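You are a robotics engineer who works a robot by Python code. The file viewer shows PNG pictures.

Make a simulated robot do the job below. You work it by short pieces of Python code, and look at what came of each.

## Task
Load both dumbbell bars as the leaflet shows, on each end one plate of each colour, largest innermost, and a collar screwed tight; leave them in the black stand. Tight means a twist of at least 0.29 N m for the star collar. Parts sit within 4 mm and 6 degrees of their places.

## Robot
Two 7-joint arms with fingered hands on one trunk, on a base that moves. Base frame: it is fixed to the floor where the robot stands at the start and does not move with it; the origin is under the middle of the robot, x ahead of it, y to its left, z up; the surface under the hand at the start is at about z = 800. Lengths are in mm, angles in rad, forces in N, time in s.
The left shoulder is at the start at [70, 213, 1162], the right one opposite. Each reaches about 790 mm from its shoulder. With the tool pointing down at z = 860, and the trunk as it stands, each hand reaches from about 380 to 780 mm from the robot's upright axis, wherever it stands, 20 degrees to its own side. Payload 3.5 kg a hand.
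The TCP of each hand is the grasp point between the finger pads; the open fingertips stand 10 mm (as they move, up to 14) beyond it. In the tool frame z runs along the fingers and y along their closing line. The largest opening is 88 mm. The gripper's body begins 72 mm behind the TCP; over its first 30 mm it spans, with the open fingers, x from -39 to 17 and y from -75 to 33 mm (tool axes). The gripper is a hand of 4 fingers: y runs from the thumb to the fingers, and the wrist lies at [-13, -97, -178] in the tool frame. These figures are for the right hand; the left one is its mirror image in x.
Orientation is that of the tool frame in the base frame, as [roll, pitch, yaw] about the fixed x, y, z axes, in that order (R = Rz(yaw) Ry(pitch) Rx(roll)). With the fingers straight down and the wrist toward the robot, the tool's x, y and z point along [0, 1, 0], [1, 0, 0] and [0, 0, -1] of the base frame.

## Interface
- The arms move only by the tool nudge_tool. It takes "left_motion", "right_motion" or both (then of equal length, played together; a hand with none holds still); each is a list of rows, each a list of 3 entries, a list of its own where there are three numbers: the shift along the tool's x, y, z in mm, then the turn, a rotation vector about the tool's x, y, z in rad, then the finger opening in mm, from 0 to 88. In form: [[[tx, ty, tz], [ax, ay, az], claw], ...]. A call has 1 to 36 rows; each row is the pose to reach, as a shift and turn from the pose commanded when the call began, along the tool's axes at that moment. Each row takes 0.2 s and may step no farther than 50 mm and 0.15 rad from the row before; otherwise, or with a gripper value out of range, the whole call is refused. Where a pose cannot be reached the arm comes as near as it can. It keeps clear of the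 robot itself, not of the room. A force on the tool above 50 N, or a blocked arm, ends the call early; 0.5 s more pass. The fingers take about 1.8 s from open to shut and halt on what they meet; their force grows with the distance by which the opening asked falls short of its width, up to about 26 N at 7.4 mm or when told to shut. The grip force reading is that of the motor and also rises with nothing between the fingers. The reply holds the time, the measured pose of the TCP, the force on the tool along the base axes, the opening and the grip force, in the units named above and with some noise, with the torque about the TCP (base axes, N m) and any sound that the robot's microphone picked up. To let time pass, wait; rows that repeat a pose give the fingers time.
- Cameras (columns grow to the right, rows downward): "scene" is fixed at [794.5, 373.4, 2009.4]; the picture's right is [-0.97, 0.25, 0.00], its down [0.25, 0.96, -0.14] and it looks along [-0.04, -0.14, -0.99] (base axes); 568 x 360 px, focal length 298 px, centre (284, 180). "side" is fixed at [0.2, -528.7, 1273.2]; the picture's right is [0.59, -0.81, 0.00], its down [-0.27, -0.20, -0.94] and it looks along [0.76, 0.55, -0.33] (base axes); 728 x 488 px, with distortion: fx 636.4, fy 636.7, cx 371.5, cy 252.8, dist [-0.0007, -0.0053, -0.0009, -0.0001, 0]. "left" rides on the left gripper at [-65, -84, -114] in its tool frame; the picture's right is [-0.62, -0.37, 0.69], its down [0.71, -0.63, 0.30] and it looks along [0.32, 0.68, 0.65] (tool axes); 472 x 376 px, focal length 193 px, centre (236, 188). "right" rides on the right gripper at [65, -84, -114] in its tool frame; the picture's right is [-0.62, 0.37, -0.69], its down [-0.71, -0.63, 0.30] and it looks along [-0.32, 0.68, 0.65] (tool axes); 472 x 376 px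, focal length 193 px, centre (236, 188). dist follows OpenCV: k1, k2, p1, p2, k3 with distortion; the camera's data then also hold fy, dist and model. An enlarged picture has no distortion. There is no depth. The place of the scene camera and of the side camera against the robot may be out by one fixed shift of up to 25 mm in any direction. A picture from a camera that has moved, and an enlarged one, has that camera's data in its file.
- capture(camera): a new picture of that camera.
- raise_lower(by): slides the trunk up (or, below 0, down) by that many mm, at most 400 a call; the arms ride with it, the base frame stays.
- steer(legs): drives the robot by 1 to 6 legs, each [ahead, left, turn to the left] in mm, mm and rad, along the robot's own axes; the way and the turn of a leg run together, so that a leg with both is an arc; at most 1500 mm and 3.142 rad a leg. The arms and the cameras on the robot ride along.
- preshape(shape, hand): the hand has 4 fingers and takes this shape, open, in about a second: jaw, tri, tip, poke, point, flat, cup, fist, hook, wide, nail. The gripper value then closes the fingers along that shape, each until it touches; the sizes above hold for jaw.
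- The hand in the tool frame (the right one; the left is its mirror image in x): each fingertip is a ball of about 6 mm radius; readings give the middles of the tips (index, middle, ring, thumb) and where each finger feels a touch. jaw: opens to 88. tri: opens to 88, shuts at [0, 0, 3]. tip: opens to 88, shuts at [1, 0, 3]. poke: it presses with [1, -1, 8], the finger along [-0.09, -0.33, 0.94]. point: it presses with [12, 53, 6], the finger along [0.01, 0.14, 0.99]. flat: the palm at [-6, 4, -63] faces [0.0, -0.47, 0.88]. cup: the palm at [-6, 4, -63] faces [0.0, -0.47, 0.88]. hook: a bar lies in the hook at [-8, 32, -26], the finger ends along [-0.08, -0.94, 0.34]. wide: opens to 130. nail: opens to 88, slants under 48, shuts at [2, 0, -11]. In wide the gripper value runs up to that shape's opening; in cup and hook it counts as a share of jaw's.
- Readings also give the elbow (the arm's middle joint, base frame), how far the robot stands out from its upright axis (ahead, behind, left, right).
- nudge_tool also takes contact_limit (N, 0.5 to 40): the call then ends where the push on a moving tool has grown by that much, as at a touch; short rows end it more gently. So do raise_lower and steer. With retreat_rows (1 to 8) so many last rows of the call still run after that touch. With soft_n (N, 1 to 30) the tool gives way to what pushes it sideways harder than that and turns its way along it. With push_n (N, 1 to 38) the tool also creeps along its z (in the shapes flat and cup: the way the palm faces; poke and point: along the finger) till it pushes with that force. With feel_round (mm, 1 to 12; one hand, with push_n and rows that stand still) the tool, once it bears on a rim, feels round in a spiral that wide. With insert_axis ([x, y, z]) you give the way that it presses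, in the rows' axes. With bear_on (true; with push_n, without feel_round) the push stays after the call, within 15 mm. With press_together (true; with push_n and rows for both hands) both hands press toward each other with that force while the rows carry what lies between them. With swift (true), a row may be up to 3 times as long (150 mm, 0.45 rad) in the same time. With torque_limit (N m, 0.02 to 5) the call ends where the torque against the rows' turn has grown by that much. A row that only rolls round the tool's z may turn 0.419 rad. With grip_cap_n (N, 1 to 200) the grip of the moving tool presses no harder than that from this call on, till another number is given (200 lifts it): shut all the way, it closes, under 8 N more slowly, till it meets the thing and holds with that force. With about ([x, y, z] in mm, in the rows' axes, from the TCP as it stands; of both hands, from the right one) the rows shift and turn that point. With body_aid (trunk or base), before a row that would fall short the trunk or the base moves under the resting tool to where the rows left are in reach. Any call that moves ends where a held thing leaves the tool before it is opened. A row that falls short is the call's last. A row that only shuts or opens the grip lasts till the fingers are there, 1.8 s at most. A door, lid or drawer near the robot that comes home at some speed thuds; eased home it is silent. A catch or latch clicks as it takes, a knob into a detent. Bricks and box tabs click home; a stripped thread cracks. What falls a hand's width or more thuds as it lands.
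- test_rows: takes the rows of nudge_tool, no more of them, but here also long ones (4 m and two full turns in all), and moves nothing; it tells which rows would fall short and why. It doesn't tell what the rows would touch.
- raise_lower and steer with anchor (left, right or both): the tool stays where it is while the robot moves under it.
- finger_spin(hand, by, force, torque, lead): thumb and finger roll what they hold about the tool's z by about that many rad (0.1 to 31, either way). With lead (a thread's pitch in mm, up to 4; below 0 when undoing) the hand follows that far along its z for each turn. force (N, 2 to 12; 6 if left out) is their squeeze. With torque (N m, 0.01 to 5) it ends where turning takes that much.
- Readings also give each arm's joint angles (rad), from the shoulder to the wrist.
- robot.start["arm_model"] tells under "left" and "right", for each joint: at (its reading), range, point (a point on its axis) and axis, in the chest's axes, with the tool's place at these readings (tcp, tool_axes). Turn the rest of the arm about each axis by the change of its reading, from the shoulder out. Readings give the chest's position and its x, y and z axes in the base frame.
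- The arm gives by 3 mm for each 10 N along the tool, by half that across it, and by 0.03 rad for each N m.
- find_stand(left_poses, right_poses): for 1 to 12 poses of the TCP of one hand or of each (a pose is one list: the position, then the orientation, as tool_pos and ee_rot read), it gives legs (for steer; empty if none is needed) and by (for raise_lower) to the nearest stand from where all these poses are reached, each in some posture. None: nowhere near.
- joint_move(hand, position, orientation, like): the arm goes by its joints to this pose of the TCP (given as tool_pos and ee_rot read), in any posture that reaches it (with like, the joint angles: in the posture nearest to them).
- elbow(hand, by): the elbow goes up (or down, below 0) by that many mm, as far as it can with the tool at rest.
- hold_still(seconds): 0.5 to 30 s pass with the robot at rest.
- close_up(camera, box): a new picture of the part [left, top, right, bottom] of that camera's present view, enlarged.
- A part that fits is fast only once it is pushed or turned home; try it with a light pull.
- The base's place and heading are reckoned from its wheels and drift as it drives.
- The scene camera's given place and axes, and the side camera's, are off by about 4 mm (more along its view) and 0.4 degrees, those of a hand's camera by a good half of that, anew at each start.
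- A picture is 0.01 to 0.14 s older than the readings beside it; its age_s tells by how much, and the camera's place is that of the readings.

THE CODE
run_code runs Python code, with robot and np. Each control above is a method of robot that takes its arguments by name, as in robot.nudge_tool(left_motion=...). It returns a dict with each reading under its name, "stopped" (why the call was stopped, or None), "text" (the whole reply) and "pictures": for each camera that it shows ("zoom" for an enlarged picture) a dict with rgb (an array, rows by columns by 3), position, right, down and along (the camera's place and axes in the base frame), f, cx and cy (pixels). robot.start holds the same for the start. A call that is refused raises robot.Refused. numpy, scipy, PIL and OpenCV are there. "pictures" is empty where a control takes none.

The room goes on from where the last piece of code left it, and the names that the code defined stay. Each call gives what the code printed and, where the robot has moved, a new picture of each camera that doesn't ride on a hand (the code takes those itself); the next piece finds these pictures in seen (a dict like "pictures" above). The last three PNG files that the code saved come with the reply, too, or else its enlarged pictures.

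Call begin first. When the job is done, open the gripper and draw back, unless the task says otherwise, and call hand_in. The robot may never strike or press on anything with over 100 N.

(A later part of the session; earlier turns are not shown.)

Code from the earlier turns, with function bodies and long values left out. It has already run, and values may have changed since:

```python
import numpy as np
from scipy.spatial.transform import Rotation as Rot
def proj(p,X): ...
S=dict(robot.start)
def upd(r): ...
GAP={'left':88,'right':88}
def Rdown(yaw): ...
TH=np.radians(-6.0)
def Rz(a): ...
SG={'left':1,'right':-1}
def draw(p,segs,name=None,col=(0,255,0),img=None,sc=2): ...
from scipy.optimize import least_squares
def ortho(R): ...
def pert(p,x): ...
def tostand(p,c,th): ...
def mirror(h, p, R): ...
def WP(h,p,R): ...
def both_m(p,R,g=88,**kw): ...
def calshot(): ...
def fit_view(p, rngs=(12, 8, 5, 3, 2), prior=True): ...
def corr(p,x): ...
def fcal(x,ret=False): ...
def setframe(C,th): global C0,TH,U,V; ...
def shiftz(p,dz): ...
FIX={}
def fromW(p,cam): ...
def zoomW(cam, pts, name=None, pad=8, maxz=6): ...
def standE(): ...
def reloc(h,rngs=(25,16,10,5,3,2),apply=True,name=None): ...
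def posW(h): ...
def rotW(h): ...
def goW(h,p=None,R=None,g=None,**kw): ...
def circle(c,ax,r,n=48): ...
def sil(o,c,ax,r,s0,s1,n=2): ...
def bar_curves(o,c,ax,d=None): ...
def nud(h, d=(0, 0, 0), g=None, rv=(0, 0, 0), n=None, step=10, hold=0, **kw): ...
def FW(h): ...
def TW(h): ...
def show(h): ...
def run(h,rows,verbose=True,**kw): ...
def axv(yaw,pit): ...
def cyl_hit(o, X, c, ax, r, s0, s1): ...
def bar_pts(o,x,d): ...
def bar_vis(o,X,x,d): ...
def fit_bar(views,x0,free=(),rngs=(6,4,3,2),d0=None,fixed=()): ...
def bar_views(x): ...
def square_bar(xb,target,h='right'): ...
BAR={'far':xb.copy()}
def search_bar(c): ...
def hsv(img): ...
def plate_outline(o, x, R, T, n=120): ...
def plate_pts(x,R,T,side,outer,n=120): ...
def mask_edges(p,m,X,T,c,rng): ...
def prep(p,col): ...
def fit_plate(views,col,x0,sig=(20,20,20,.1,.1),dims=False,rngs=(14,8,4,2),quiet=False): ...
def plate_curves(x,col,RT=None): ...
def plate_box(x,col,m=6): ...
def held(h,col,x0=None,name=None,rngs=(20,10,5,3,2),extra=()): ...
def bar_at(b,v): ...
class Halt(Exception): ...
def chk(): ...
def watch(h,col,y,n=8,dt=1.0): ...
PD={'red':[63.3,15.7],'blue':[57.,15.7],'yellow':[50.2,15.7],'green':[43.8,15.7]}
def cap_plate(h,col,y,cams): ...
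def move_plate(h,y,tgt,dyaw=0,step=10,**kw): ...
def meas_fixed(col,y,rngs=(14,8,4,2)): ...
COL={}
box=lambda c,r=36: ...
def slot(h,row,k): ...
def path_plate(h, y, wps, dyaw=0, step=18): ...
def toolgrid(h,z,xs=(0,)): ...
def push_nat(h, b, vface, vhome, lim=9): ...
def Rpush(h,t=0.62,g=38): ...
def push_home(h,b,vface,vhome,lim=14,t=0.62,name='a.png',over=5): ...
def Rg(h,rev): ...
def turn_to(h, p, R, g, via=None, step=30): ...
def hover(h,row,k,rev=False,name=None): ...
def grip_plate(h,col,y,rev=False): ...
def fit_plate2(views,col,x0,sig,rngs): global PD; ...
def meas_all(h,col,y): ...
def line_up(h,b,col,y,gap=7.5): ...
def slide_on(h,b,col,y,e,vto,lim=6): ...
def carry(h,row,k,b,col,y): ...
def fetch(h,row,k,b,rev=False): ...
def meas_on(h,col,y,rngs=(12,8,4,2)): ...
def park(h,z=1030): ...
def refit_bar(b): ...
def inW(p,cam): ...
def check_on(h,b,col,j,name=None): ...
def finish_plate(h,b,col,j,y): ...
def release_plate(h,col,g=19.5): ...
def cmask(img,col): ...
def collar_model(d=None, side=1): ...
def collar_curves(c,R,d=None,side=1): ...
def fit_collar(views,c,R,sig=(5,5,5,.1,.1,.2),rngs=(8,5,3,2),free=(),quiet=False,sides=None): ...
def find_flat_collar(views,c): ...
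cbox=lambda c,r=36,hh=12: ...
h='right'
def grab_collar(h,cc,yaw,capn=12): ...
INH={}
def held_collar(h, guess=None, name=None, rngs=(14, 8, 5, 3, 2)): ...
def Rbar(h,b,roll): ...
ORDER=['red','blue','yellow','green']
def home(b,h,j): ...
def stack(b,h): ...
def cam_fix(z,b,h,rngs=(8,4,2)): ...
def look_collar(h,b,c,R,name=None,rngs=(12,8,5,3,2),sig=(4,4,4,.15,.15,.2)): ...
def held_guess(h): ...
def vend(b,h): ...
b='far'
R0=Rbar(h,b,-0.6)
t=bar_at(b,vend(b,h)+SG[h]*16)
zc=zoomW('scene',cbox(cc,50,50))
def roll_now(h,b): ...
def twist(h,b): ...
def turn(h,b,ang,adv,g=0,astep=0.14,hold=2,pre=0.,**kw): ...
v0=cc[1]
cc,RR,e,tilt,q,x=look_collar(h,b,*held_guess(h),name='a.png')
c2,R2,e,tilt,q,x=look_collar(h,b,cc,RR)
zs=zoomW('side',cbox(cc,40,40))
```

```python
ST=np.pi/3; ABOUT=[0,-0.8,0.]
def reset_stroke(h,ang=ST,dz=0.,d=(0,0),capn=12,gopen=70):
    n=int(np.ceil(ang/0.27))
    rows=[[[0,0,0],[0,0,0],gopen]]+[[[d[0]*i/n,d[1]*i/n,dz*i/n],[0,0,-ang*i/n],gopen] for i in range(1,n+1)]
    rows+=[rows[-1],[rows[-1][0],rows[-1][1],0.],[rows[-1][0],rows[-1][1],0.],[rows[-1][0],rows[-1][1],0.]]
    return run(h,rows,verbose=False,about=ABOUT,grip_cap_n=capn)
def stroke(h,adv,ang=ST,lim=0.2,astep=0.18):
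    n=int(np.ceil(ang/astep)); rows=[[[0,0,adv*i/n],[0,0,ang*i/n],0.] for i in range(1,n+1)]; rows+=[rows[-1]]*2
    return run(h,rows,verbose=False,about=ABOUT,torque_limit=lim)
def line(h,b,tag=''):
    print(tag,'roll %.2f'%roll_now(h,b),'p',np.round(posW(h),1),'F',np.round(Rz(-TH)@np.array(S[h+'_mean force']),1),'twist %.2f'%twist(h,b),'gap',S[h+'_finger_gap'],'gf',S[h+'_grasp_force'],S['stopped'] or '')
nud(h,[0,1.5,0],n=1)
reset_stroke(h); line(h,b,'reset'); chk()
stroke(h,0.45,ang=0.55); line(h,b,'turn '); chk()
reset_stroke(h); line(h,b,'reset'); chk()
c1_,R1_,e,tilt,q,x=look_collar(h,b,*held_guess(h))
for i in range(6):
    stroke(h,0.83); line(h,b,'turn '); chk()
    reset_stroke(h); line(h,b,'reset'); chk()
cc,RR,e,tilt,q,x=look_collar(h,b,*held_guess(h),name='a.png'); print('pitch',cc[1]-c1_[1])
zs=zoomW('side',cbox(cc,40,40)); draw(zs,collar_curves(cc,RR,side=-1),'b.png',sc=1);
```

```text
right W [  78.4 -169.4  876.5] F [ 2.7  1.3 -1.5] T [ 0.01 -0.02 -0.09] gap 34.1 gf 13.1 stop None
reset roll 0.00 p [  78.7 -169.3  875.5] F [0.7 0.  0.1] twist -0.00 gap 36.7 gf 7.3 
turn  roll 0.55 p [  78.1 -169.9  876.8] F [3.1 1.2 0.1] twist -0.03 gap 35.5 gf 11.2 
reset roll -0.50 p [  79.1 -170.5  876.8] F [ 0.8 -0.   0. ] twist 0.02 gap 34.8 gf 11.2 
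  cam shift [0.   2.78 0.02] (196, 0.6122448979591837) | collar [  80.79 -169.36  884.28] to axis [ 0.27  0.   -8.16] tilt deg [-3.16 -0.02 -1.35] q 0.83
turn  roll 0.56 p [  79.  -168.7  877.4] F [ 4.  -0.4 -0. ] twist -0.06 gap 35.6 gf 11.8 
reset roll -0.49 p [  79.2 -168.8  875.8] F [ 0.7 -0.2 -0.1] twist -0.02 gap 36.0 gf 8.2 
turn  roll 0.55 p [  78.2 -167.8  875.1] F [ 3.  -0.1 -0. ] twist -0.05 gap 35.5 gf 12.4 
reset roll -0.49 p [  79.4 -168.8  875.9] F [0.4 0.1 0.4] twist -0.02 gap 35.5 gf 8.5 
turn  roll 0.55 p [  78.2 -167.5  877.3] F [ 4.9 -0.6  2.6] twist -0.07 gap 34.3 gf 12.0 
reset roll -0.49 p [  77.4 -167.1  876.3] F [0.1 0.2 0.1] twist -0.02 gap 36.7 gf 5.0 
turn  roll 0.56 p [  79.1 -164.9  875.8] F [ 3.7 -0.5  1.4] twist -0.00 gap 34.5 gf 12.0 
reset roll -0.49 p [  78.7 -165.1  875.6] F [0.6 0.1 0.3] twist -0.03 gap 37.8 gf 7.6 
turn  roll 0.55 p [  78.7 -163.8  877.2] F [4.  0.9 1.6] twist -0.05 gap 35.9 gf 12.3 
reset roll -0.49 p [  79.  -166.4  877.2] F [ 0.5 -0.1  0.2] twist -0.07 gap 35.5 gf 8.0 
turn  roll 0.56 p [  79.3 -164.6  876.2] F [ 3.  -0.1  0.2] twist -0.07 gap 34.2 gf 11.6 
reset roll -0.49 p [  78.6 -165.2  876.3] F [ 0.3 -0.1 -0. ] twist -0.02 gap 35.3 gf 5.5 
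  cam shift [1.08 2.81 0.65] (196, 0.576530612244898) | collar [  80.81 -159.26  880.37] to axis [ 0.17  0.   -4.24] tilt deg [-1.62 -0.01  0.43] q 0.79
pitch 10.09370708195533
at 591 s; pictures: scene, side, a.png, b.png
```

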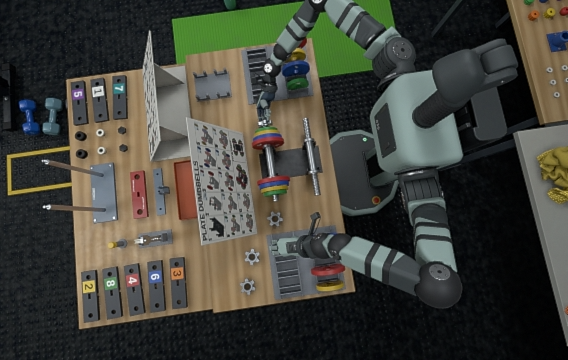

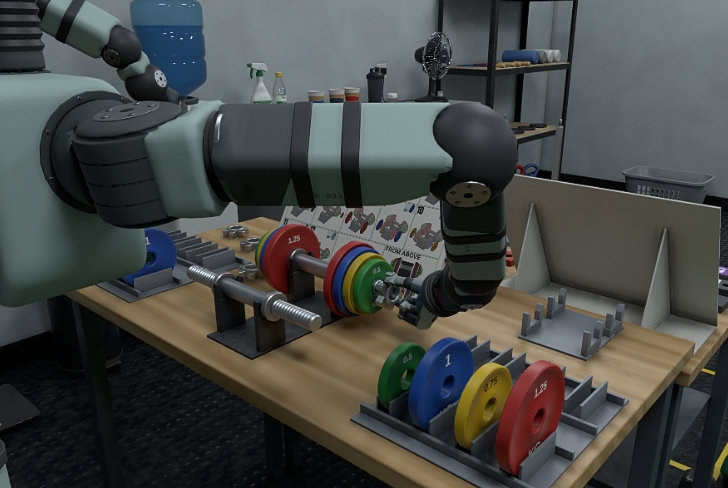

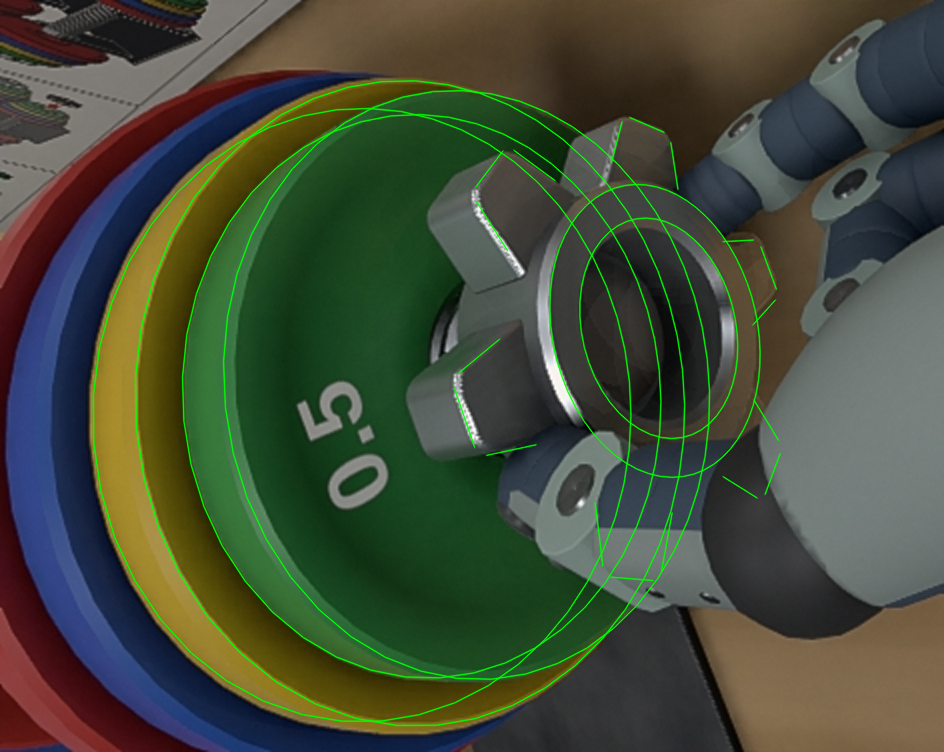

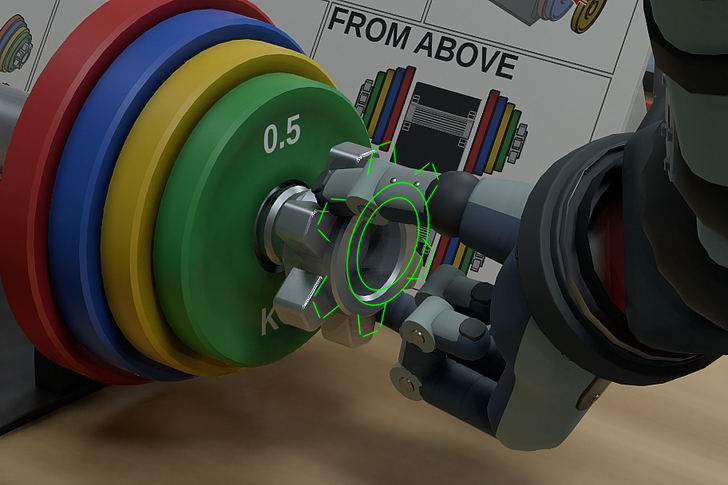

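```python
def collar_on(h,b,vg,roll=None,cams=None,name=None,span=4,quiet=False,rolls=(0,)):
    s=SG[h]; c=bar_at(b,vg); R=Rbar(h,b,roll_now(h,b) if roll is None else roll); views=[]
    for cam in (cams or [h]):
        if cam in FIX: views.append(zoomW(cam,[c+R@[a,b_,k] for a in(-34,34) for b_ in(-34,34) for k in(-12,12)]))
        else:
            pts=[c+R@[a,b_,k] for a in(-32,32) for b_ in(-32,32) for k in(-10,10)]+plate_box(stack(b,h)[2][1],'yellow',3)
            views.append(cam_fix(zoomW(cam,pts,pad=2),b,h)[0])
    best=None
    for dv in np.arange(-span,span+.1,2):
      for dr in rolls:
        r=fit_collar(views,bar_at(b,vg+dv),R@Rz(dr),sig=(.15,3,.15,.003,.003,.15),rngs=(6,3,2),quiet=True)
        if best is None or r[2]>best[2]: best=r
    cc,RR,q,_=best; a=float(Rot.from_matrix(Rbar(h,b,0).T@RR).as_rotvec()[2])
    if not quiet: print('  collar v %.2f roll %.3f q %.2f  gap to plate %.2f  hand behind it %.1f'%(cc[1],a,q,(cc[1]-home(b,h,4))*s-10,(posW(h)[1]-cc[1])*s))
    if name: draw(views[-1],collar_curves(cc,RR,side=-1),name,sc=1)
    return cc,a,q
cc,a,q=collar_on(h,b,-157,name='a.png'); collar_on(h,b,-157,cams=['side'],name='b.png');
```

```text
collar v -155.18 roll -0.479 q 0.90  gap to plate 16.03  hand behind it 10.0
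  collar v -154.99 roll -0.493 q 0.85  gap to plate 15.84  hand behind it 10.2
at 591 s; pictures: a.png, b.png
```

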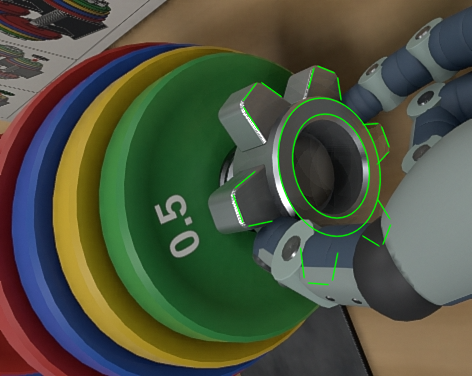

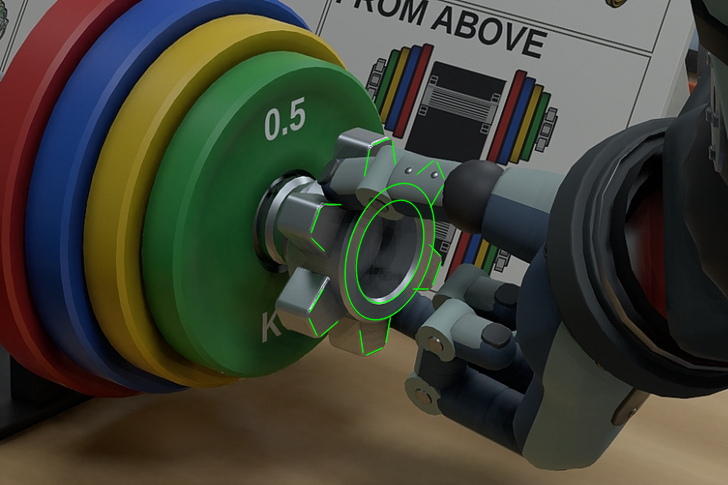

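```python
def screw(h,b,n,vc):
    # n strokes from a closed grip at the low end of the roll; stops when the twist grows
    s=SG[h]; Fm=[]
    for i in range(n):
        stroke(h,1.0); F=Rz(-TH)@np.array(S[h+'_mean force']); Fm.append(F); vc-=s*1.0
        if S['stopped'] or twist(h,b)<-0.18: line(h,b,'STOP '); return vc,True
        if i%3==2: line(h,b,'turn ')
        dW=np.clip(F*0.12,-.6,.6)*[1,0,1]; dt=rotW(h).T@dW
        reset_stroke(h,d=dt[:2]); chk()
    return vc,False
nud(h,g=70); nud(h,[1.2,1.5,0.3],n=1); nud(h,g=0,hold=2)
vc,st=screw(h,b,7,cc[1]); cc,a,q=collar_on(h,b,vc)
vc,st=screw(h,b,6,cc[1]); cc,a,q=collar_on(h,b,vc,name='a.png'); collar_on(h,b,vc,cams=['side'],name='b.png');
```

```text
right W [  78.5 -165.2  875.8] F [0.7 0.2 0.2] T [-0.03  0.01  0.04] gap 71.9 gf 0.0 stop None
right W [  80.5 -162.8  875.3] F [0.1 0.6 0.7] T [-0.01 -0.01  0.01] gap 71.9 gf 0.1 stop None
right W [  80.  -162.8  875.2] F [-0.5  0.1  0.1] T [ 0.   -0.02 -0.02] gap 34.9 gf 5.5 stop None
turn  roll 0.55 p [  79.8 -159.5  876.6] F [-0.1  1.9 -0.2] twist -0.05 gap 33.9 gf 12.5 
turn  roll 0.55 p [  80.  -157.3  876.4] F [-1.2 -0.5  0.3] twist -0.01 gap 32.6 gf 6.2 
  collar v -148.22 roll -0.481 q 0.91  gap to plate 9.07  hand behind it 6.5
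turn  roll 0.55 p [  79.2 -152.8  875.6] F [0.5 0.2 0.2] twist -0.05 gap 34.7 gf 11.8 
turn  roll 0.55 p [  79.3 -150.2  876.8] F [-1.2  1.7  0.2] twist -0.02 gap 33.9 gf 12.4 
  collar v -142.20 roll -0.486 q 0.91  gap to plate 3.05  hand behind it 6.9
  collar v -141.96 roll -0.507 q 0.91  gap to plate 2.81  hand behind it 7.1
at 692 s; pictures: scene, side, a.png, b.png
```

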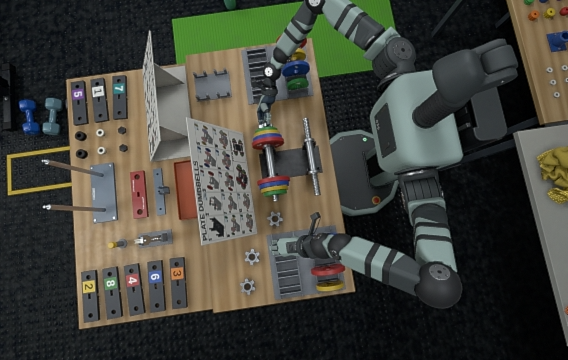

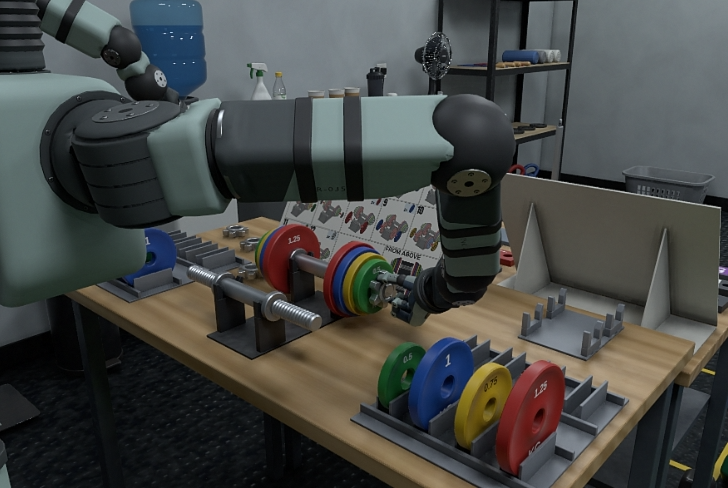

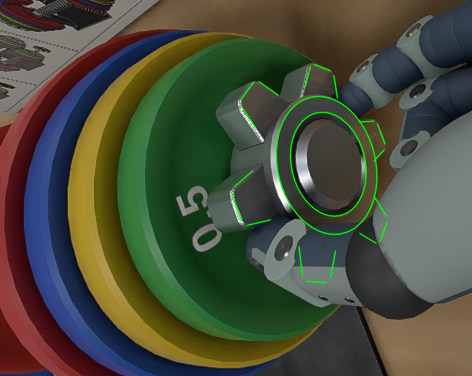

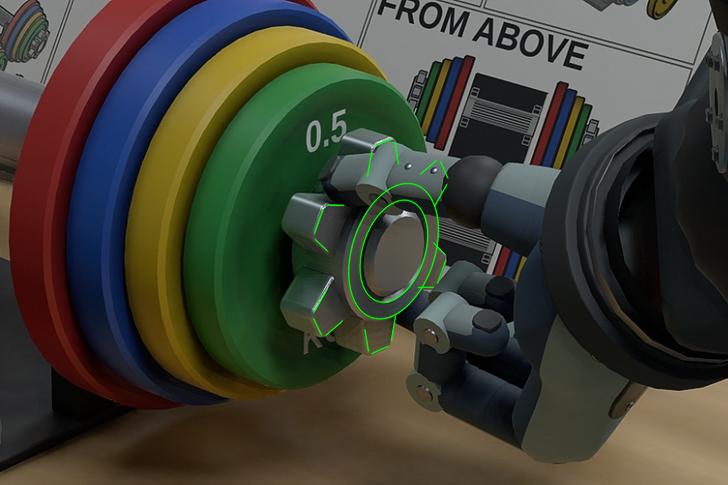

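```python
def twist_mean(h,b,n=4):
    t=[]
    for i in range(n): upd(robot.hold_still(seconds=0.5)); t.append(twist(h,b))
    return float(np.mean(t))
nud(h,g=70); nud(h,[0,-1,0],n=1); nud(h,g=0,hold=3,grip_cap_n=18)
for i in range(5):
    stroke(h,0.9,lim=0.15,astep=0.07); line(h,b,'turn ')
    if S['stopped'] or twist(h,b)<-0.15: break
    reset_stroke(h,capn=18); chk(); nud(h,hold=2)
print(twist_mean(h,b))
cc,a,q=collar_on(h,b,-139.5,name='a.png',rolls=(0,-0.15),span=2); collar_on(h,b,-139.5,cams=['side'],name='b.png',rolls=(0,-0.15),span=2);
```

```text
right W [  79.8 -149.3  876.7] F [-0.3 -0.2 -0.1] T [0.02 0.   0.01] gap 69.2 gf 0.0 stop None
right W [  80.9 -150.2  878.1] F [ 0.2  0.7 -0.6] T [-0.01  0.01 -0.01] gap 69.2 gf 0.1 stop None
right W [  79.9 -151.5  877.1] F [-1.3  0.9  0.5] T [-0.02  0.01 -0.01] gap 34.3 gf 8.2 stop None
turn  roll 0.55 p [  79.3 -149.4  876.9] F [-0.9 -0.1  0.3] twist -0.01 gap 35.1 gf 8.0 
right W [  79.5 -151.9  877.6] F [ 0.1  0.4 -0.4] T [-0.02 -0.   -0.01] gap 34.9 gf 8.2 stop None
turn  roll 0.55 p [  78.  -149.4  877.5] F [ 2.1 -0.3  0.2] twist 0.01 gap 33.8 gf 11.4 
right W [  80.3 -149.7  876.5] F [0.4 0.4 0.2] T [ 0.02 -0.02  0.01] gap 34.3 gf 7.9 stop None
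turn  roll 0.55 p [  79.9 -148.6  875.8] F [ 0.4  0.5 -0.1] twist -0.03 gap 33.5 gf 8.8 
right W [  80.2 -149.4  876.3] F [-0.9  0.5  0.7] T [-0.01 -0.02 -0.01] gap 32.2 gf 8.7 stop None
  | ['stopped in row 5 (right hand): the torque grew by the amount asked; the commanded pose is now the measured one']
turn  roll -0.23 p [  80.5 -149.3  876.5] F [-0.1  0.3  0.1] twist -0.14 gap 29.3 gf 18.1 stopped in row 5 (right hand): the torque grew by the amount asked; the commanded pose is now the measured one
-0.023426419646249034
  collar v -139.30 roll -0.319 q 0.86  gap to plate 0.15  hand behind it 9.6
  collar v -138.16 roll -0.269 q 0.73  gap to plate -0.98  hand behind it 10.7
at 732 s; pictures: scene, side, a.png, b.png
```

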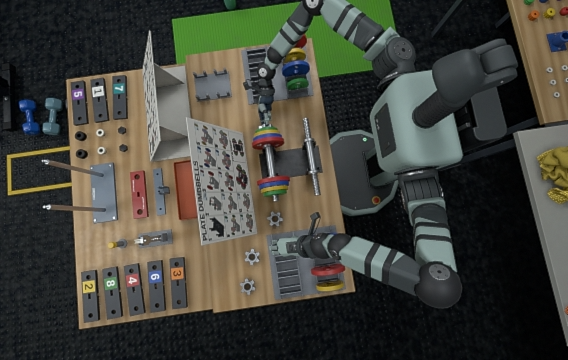

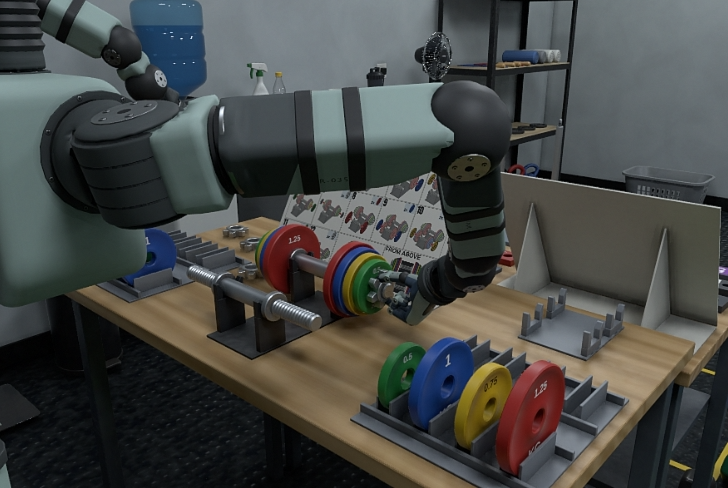

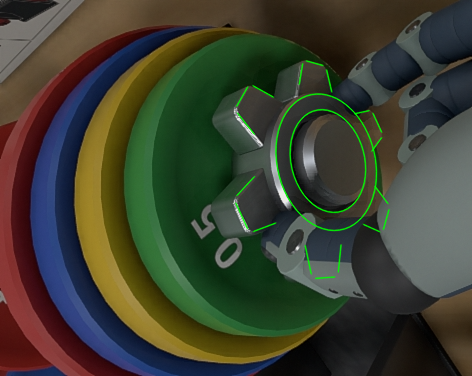

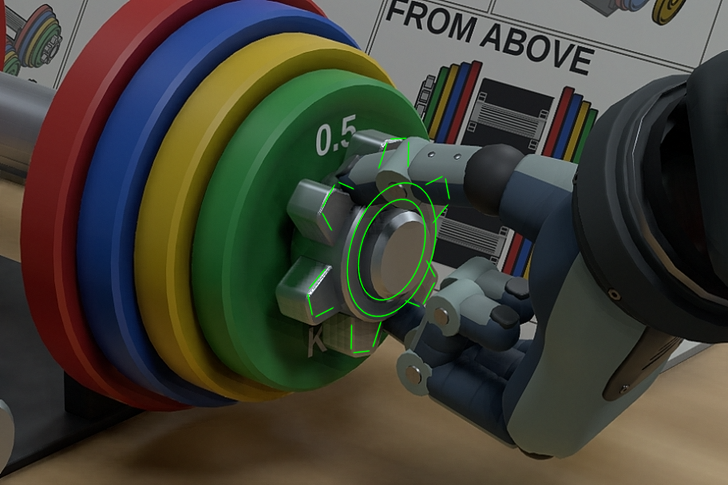

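```python
nud(h,g=70); run(h,[[[0,0,3.0],[0,0,-0.07],70]],about=ABOUT); nud(h,g=0,hold=4,grip_cap_n=20); print(S[h+'_fingertips'],S.get(h+'_touch'))
z0=zoomW('side',plate_box(stack(b,h)[3][1],'green',25),'a.png')
def tighten(h,b,target=0.45,maxang=0.9,da=0.04):
    done=0
    while done<maxang:
        run(h,[[[0,0,0],[0,0,da],0.]]*3,verbose=False,about=ABOUT); done+=da; chk()
        t=-twist(h,b); print('  roll %.2f twist %.2f'%(roll_now(h,b),t),'F',np.round(Rz(-TH)@np.array(S[h+'_mean force']),1),'gap',S[h+'_finger_gap'],'gf',S[h+'_grasp_force'],'tips x',S[h+'_fingertips'][0][0],S[h+'_fingertips'][3][0])
        if t>=target: return True
    return False
ok=tighten(h,b,0.42,0.6); print(ok,twist_mean(h,b))
z1=zoomW('side',plate_box(stack(b,h)[3][1],'green',25),'b.png')
cc,a,q=collar_on(h,b,-139,name='c.png',rolls=(0,-0.15,-.3),span=0)
```

```text
right W [  78.8 -148.5  876.9] F [ 0.6 -0.6  0.5] T [-0.    0.01 -0.01] gap 68.9 gf 0.0 stop None
right W [  80.2 -145.4  877.1] F [-0.1 -0.4  1. ] T [-0.01  0.03  0.01] gap 68.5 gf 0.1 stop None
right W [  80.3 -145.4  876.6] F [-0.5 -0.1  0.5] T [ 0.   -0.04  0.  ] gap 33.2 gf 18.1 stop None
[[0.7, 22.7, 2.6], [-7.6, -3.0, -48.8], [-20.8, -5.3, -52.7], [-2.3, -23.8, 2.3]] [[0.5, 20.4, 3.1], None, None, [-0.7, -20.1, 1.9]]
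  roll -0.26 twist -0.06 F [-1.9 -0.7  0.1] gap 31.3 gf 19.7 tips x 13.7 -7.8
  roll -0.22 twist 0.08 F [ 1.2 -1.5 -0. ] gap 28.5 gf 12.1 tips x 0.1 -1.2
  roll -0.18 twist -0.07 F [ 0.  -0.7 -0. ] gap 31.3 gf 17.0 tips x 1.7 -2.5
  roll -0.15 twist 0.26 F [2.2 0.2 0.1] gap 24.6 gf 20.2 tips x -1.2 -4.8
  roll -0.10 twist 0.10 F [-2.8  0.3  0. ] gap 26.4 gf 19.9 tips x 5.7 -3.8
  roll -0.06 twist 0.05 F [ 1.9  0.2 -0. ] gap 25.4 gf 20.3 tips x 0.3 1.6
  roll -0.03 twist 0.04 F [3.4 1.3 0. ] gap 25.4 gf 20.5 tips x 0.3 0.9
  roll 0.02 twist 0.13 F [ 4.9  0.1 -0.2] gap 25.5 gf 20.1 tips x 1.7 -3.6
  roll 0.05 twist 0.15 F [ 4.4  0.8 -0.3] gap 25.1 gf 19.9 tips x 1.7 -6.9
  roll 0.09 twist 0.16 F [3.1 0.8 0.4] gap 25.2 gf 19.6 tips x 2.2 -4.9
  roll 0.13 twist 0.21 F [ 4.5 -0.1 -0. ] gap 25.2 gf 19.9 tips x 0.4 -4.9
  roll 0.17 twist 0.21 F [4.5 1.4 0.4] gap 25.3 gf 20.2 tips x 1.9 -4.9
  roll 0.21 twist 0.26 F [ 5.   2.  -0.1] gap 25.3 gf 19.6 tips x 2.3 -4.9
  roll 0.25 twist 0.28 F [ 6.4  1.9 -0.5] gap 25.4 gf 19.7 tips x 2.3 -3.7
  roll 0.28 twist 0.33 F [ 6.1  0.5 -0.2] gap 25.4 gf 20.0 tips x 1.9 -3.7
False -0.3408234573761489
  collar v -139.44 roll 0.298 q 0.84  gap to plate 0.30  hand behind it 5.6
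at 754 s; pictures: scene, side, a.png, b.png, c.png
```

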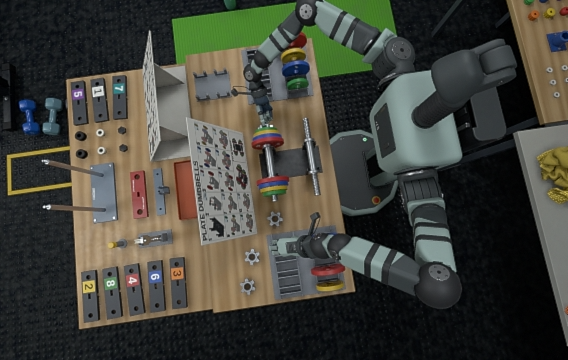

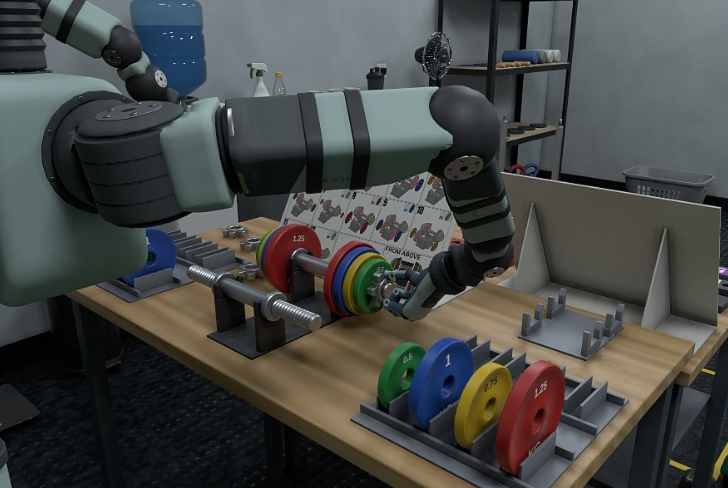

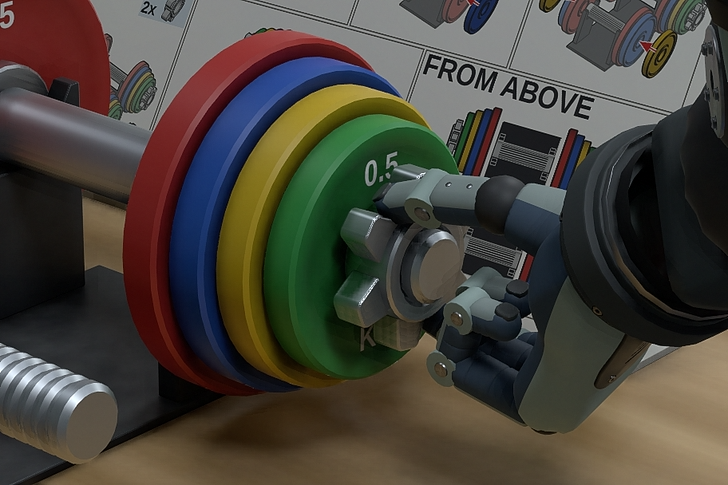

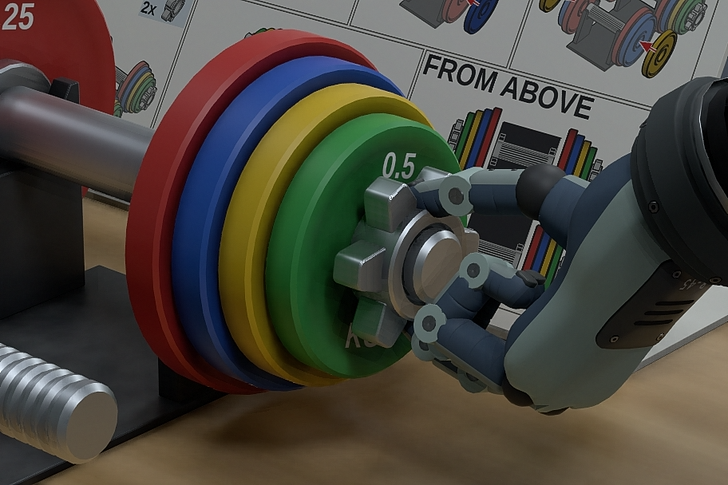

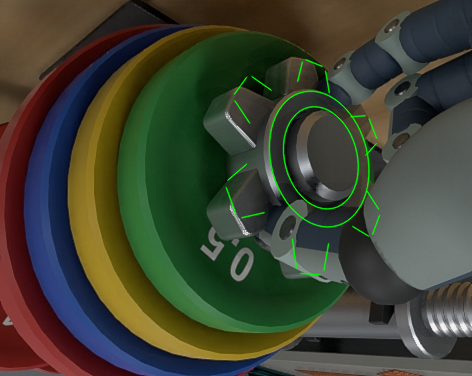

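```python
nud(h,[1.0,0,0],n=1)
ok=tighten(h,b,0.48,0.24); print(ok,twist_mean(h,b))
z1=zoomW('side',plate_box(stack(b,h)[3][1],'green',25),'a.png')
cc,a,q=collar_on(h,b,-139,name='c.png',rolls=(-0.15,-.25,-.35),span=0)
```

```text
right W [  81.5 -145.   875.4] F [ 4.3 -0.7 -0.2] T [-0.06 -0.34 -0.06] gap 25.5 gf 20.3 stop None
  roll 0.33 twist 0.42 F [4.5 0.3 0.6] gap 25.5 gf 19.8 tips x 3.1 -3.7
  roll 0.37 twist 0.43 F [4.4 0.6 0.2] gap 25.6 gf 19.5 tips x 3.1 -3.7
  roll 0.40 twist 0.47 F [ 3.8  0.  -0.3] gap 25.7 gf 20.1 tips x 3.1 -3.7
  roll 0.44 twist 0.55 F [ 4.3 -0.3 -0.2] gap 25.7 gf 20.2 tips x 2.3 -3.7
True -0.49900281715804123
  collar v -139.49 roll 0.279 q 0.86  gap to plate 0.34  hand behind it 6.3
at 759 s; pictures: scene, side, a.png, c.png
```

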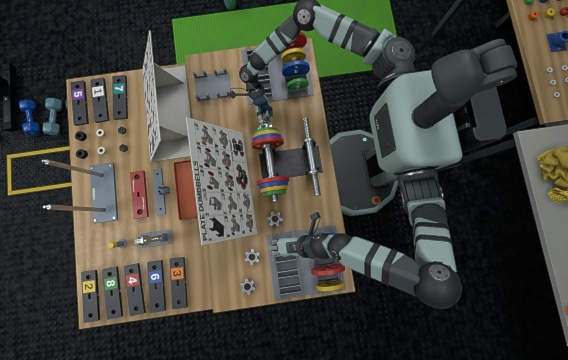

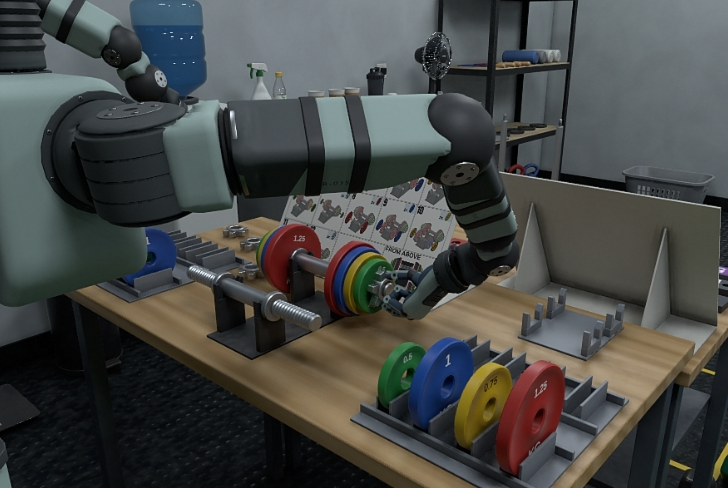

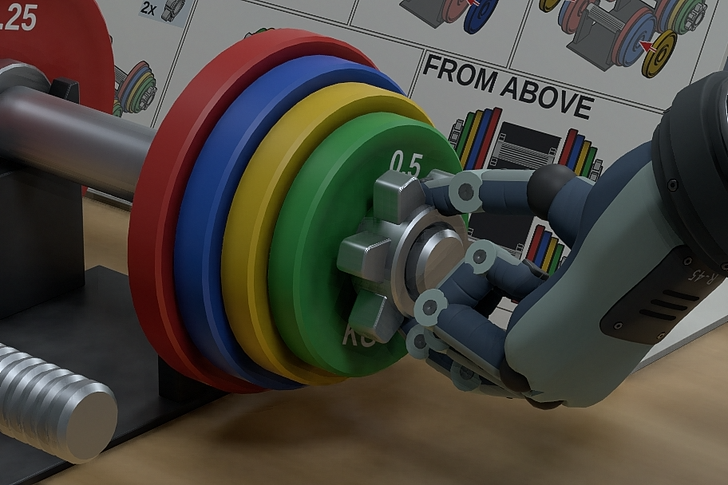

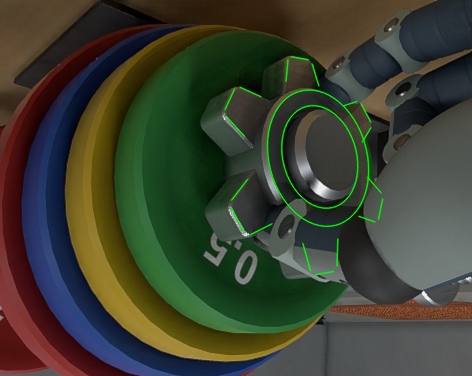

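```python
def let_go_collar(h,b):
    run(h,[[[0,0,0],[0,0,-0.05],0.],[[0,0,0],[0,0,-0.1],0.],[[0,0,0],[0,0,-0.1],0.]],about=ABOUT)
    nud(h,g=72,hold=2); nud(h,[0,SG[h]*35,0],step=6); chk()
    nud(h,[0,SG[h]*20,90],step=20); chk()
let_go_collar(h,b)
goW(h,[60,-270,1040],Rdown(0),72)
def refit_bar(b,lim=3.5):
    xb,_=fit_bar(bar_views(BAR[b]),BAR[b],rngs=(6,4,3,2),fixed=(2,4))
    if np.abs(xb[:3]-BAR[b][:3]).max()>lim: raise Halt('bar moved?')
    BAR[b]=xb.copy()
refit_bar('far')
for hh in('right','left'):
    for c,y in stack('far',hh):
        vs=[zoomW(cm,plate_box(y,c,12)) for cm in('scene','side')]; print(hh,'expect',y[:3],end=' '); fit_plate2(vs,c,y,(2,2,.5,.02,.02),(6,4,2))
zoomW('scene',[[0,-160,876],[160,250,876],[0,250,876],[160,-160,876]],'a.png')
zoomW('side',plate_box(stack(b,h)[3][1],'green',25),'b.png');
```

```text
right W [  81.4 -146.7  876. ] F [ 2.2 -0.5  0. ] T [-0.07 -0.42 -0.04] gap 25.6 gf 19.3 stop None
right W [  80.7 -144.9  877.1] F [-0.7 -0.3  1. ] T [ 0.04  0.03 -0.03] gap 72.8 gf 0.0 stop None
right W [  80.5 -181.   875.6] F [ 0.3 -0.9  0.5] T [0.01 0.01 0.02] gap 72.8 gf 0.1 stop None
right W [  78.4 -200.3  966.3] F [-0.6 -0.3 -0.1] T [ 0.02 -0.02  0.01] gap 72.8 gf 0.2 stop None
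right W [  60.4 -269.7 1040.6] F [-0.1  0.6  0.4] T [-0.    0.01  0.  ] gap 72.8 gf 0.1 stop None
bar c [ 80.75  -1.46 876.14] yaw,pitch deg [-0.23 -0.03] n 433 in 0.74 {}
right expect [ 80.44 -77.26 875.53] red c [ 80.1  -77.03 875.37] yaw,pit [-0.15 -0.12] RT [63.41 15.9 ] n [102, 73] in 0.91
right expect [ 80.37 -93.16 875.54] blue c [ 80.73 -92.51 875.69] yaw,pit [-0.02  0.02] RT [57.23 15.91] n [58, 47] in 0.97
right expect [  80.31 -108.81  875.54] yellow c [  80.1  -108.23  875.51] yaw,pit [ 0.01 -0.04] RT [50.92 15.6 ] n [58, 50] in 0.90
right expect [  80.25 -123.06  875.55] green c [  80.01 -122.86  875.48] yaw,pit [-0.19  0.03] RT [44.83 13.01] n [58, 98] in 0.94
left expect [ 81.06  74.34 875.45] red c [ 80.59  74.02 875.69] yaw,pit [-0.04 -0.15] RT [63.37 15.9 ] n [68, 83] in 0.91
left expect [ 81.12  90.24 875.44] blue c [ 81.23  90.81 875.34] yaw,pit [-0.08 -0.38] RT [57.23 15.88] n [58, 34] in 1.00
left expect [ 81.18 105.89 875.43] yellow c [ 80.91 106.15 875.26] yaw,pit [-0.19 -1.01] RT [50.9  15.54] n [71, 38] in 0.84
left expect [ 81.24 120.14 875.43] green c [ 80.5  119.78 875.87] yaw,pit [-0.35  0.56] RT [44.85 13.08] n [109, 38] in 0.84
at 770 s; pictures: scene, side, a.png, b.png
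```

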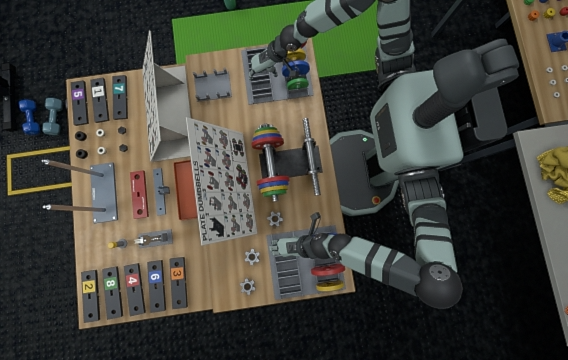

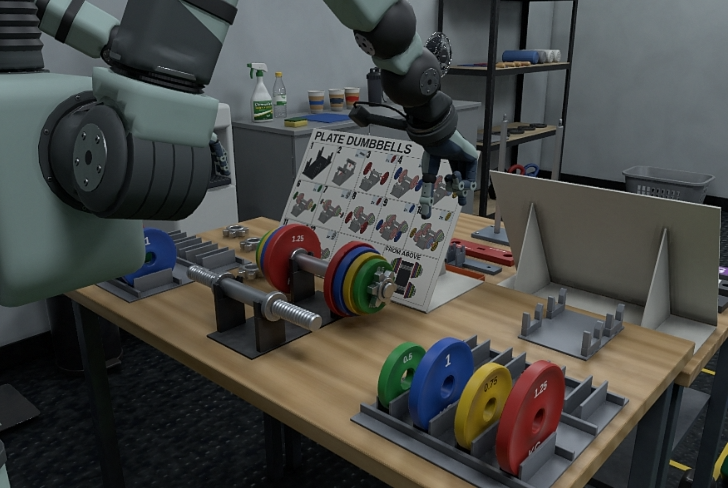

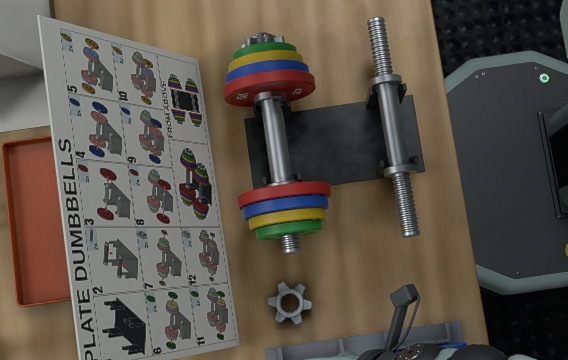

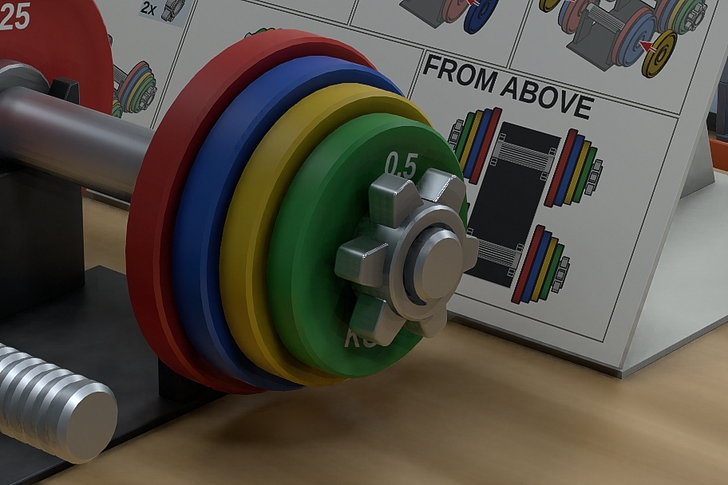

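```python
h='left'; upd(robot.preshape(shape='tip',hand=h)); GAP[h]=88
def pick_collar(h,c,lo,hi,name='a.png'):
    c=np.array([c[0],c[1],810.5]); y0=(lo+hi)/2
    goW(h,[c[0],c[1],985],Rdown(y0),76); chk(); goW(h,[c[0],c[1],915],Rdown(y0),76,step=20); chk()
    z=zoomW(h,cbox(c),pad=4); cc,RR,q,_=find_flat_collar([z],c); draw(z,collar_curves(cc,RR),name,sc=1)
    if q<0.8: raise Halt('poor fit')
    a=np.arctan2(RR[1,0],RR[0,0])+np.pi/6; yaw=lo+(a-lo)%(np.pi/3); print('  yaw',np.degrees(yaw))
    goW(h,[cc[0],cc[1],890],Rdown(yaw),70,step=15); chk()
    z=zoomW(h,cbox(c),pad=4); c2,R2,q,_=fit_collar([z],cc,RR,sig=(4,4,.2,.003,.003,.1),rngs=(8,4,3,2))
    grab_collar(h,(cc+c2)/2,yaw); INH[h]=(np.array([0,-1,5.]),np.eye(3))
    return held_collar(h,name='b.png')
cc,RR,q=pick_collar(h,COL['c1'],np.radians(-56),np.radians(4))
for a in(-1.0,-0.8,-0.6,0.6,0.7):
    R=Rbar(h,'far',a); t=np.array([81,150,876.]); cam=t+R@[-65,-84,-114]; w=t+R@[13,-97,-178]
    print(a,'cam',cam,'to leaflet %.0f'%((177+(cam[2]-801)*155/265-cam[0])*0.863),'wrist',w,'to blue %.0f'%(np.hypot(w[0]+75,w[2]-860)-57))
```

```text
left W [ 94.6 213.4 984.9] F [0.6 0.7 0.1] T [-0.01  0.02 -0.04] gap 73.5 gf 0.0 stop None
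left W [ 92.8 215.2 913.5] F [-0.2 -0.6 -0.1] T [-0.01 -0.02  0.01] gap 73.5 gf 0.1 stop None
collar [ 93.87 215.66 810.79] axis [-0.  0.  1.] lobe dir [0.82 0.57 0.  ] n [121] in 0.89 {}
  yaw -55.149399072599
left W [ 95.7 215.7 890.3] F [-0.3  0.3 -0.6] T [-0.01 -0.    0.01] gap 68.2 gf 0.0 stop None
collar [ 94.75 215.66 810.74] axis [-0.  0.  1.] lobe dir [0.81 0.58 0.  ] n [129] in 0.94 {}
left W [ 94.6 215.7 846.3] F [-0.7  0.2  0.1] T [ 0.02  0.01 -0.03] gap 66.3 gf 0.1 stop None
left W [ 92.7 215.7 812.7] F [ 0.7 -0.  -0.3] T [-0.03 -0.    0.  ] gap 66.3 gf 0.0 stop None
left W [ 92.5 215.7 813.1] F [-0.5  0.7  0.4] T [ 0.07  0.04 -0.01] gap 36.3 gf 5.4 stop None
  tips [[-0.8, 26.3, 2.4], [7.1, -2.7, -47.5], [21.5, -6.6, -52.6], [-0.2, -22.9, 1.8]] [[0.1, 21.4, 2.9], None, None, [-0.5, -18.7, 1.3]]
left W [ 93.9 215.9 824.7] F [-0.2  0.4 -2.3] T [-0.01 -0.01  0.  ] gap 35.0 gf 12.0 stop None
  tips [[0.6, 24.9, 3.4], [6.7, -1.8, -49.2], [20.8, -2.9, -55.2], [-0.5, -21.8, 1.4]] [[0.5, 22.0, 2.8], None, None, [-1.4, -17.8, 1.0]] [0.3, 0.23, -1.58]
  collar W [ 94.85 214.73 820.55] axis [ 0.   -0.01 -1.  ] | in hand [0.13 1.46 4.15] rot deg [-0.46 -0.03 -1.36] q 0.94
-1.0 cam [187.27 263.57 866.69] to leaflet 24 wrist [156.33 327.69 939.35] to blue 188
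-0.8 cam [187.01 263.57 887.9 ] to leaflet 35 wrist [142.25 327.75 952.91] to blue 179
-0.6 cam [182.54 263.59 908.63] to leaflet 50 wrist [125.77 327.82 963.4 ] to blue 169
0.6 cam [ 87.68 263.97 982.03] to leaflet 168 wrist [ 16.23 328.27 948.72] to blue 70
0.7 cam [ 77.07 264.02 982.12] to leaflet 178 wrist [  9.3  328.29 941.81] to blue 60
at 784 s; pictures: scene, side, a.png, b.png
```

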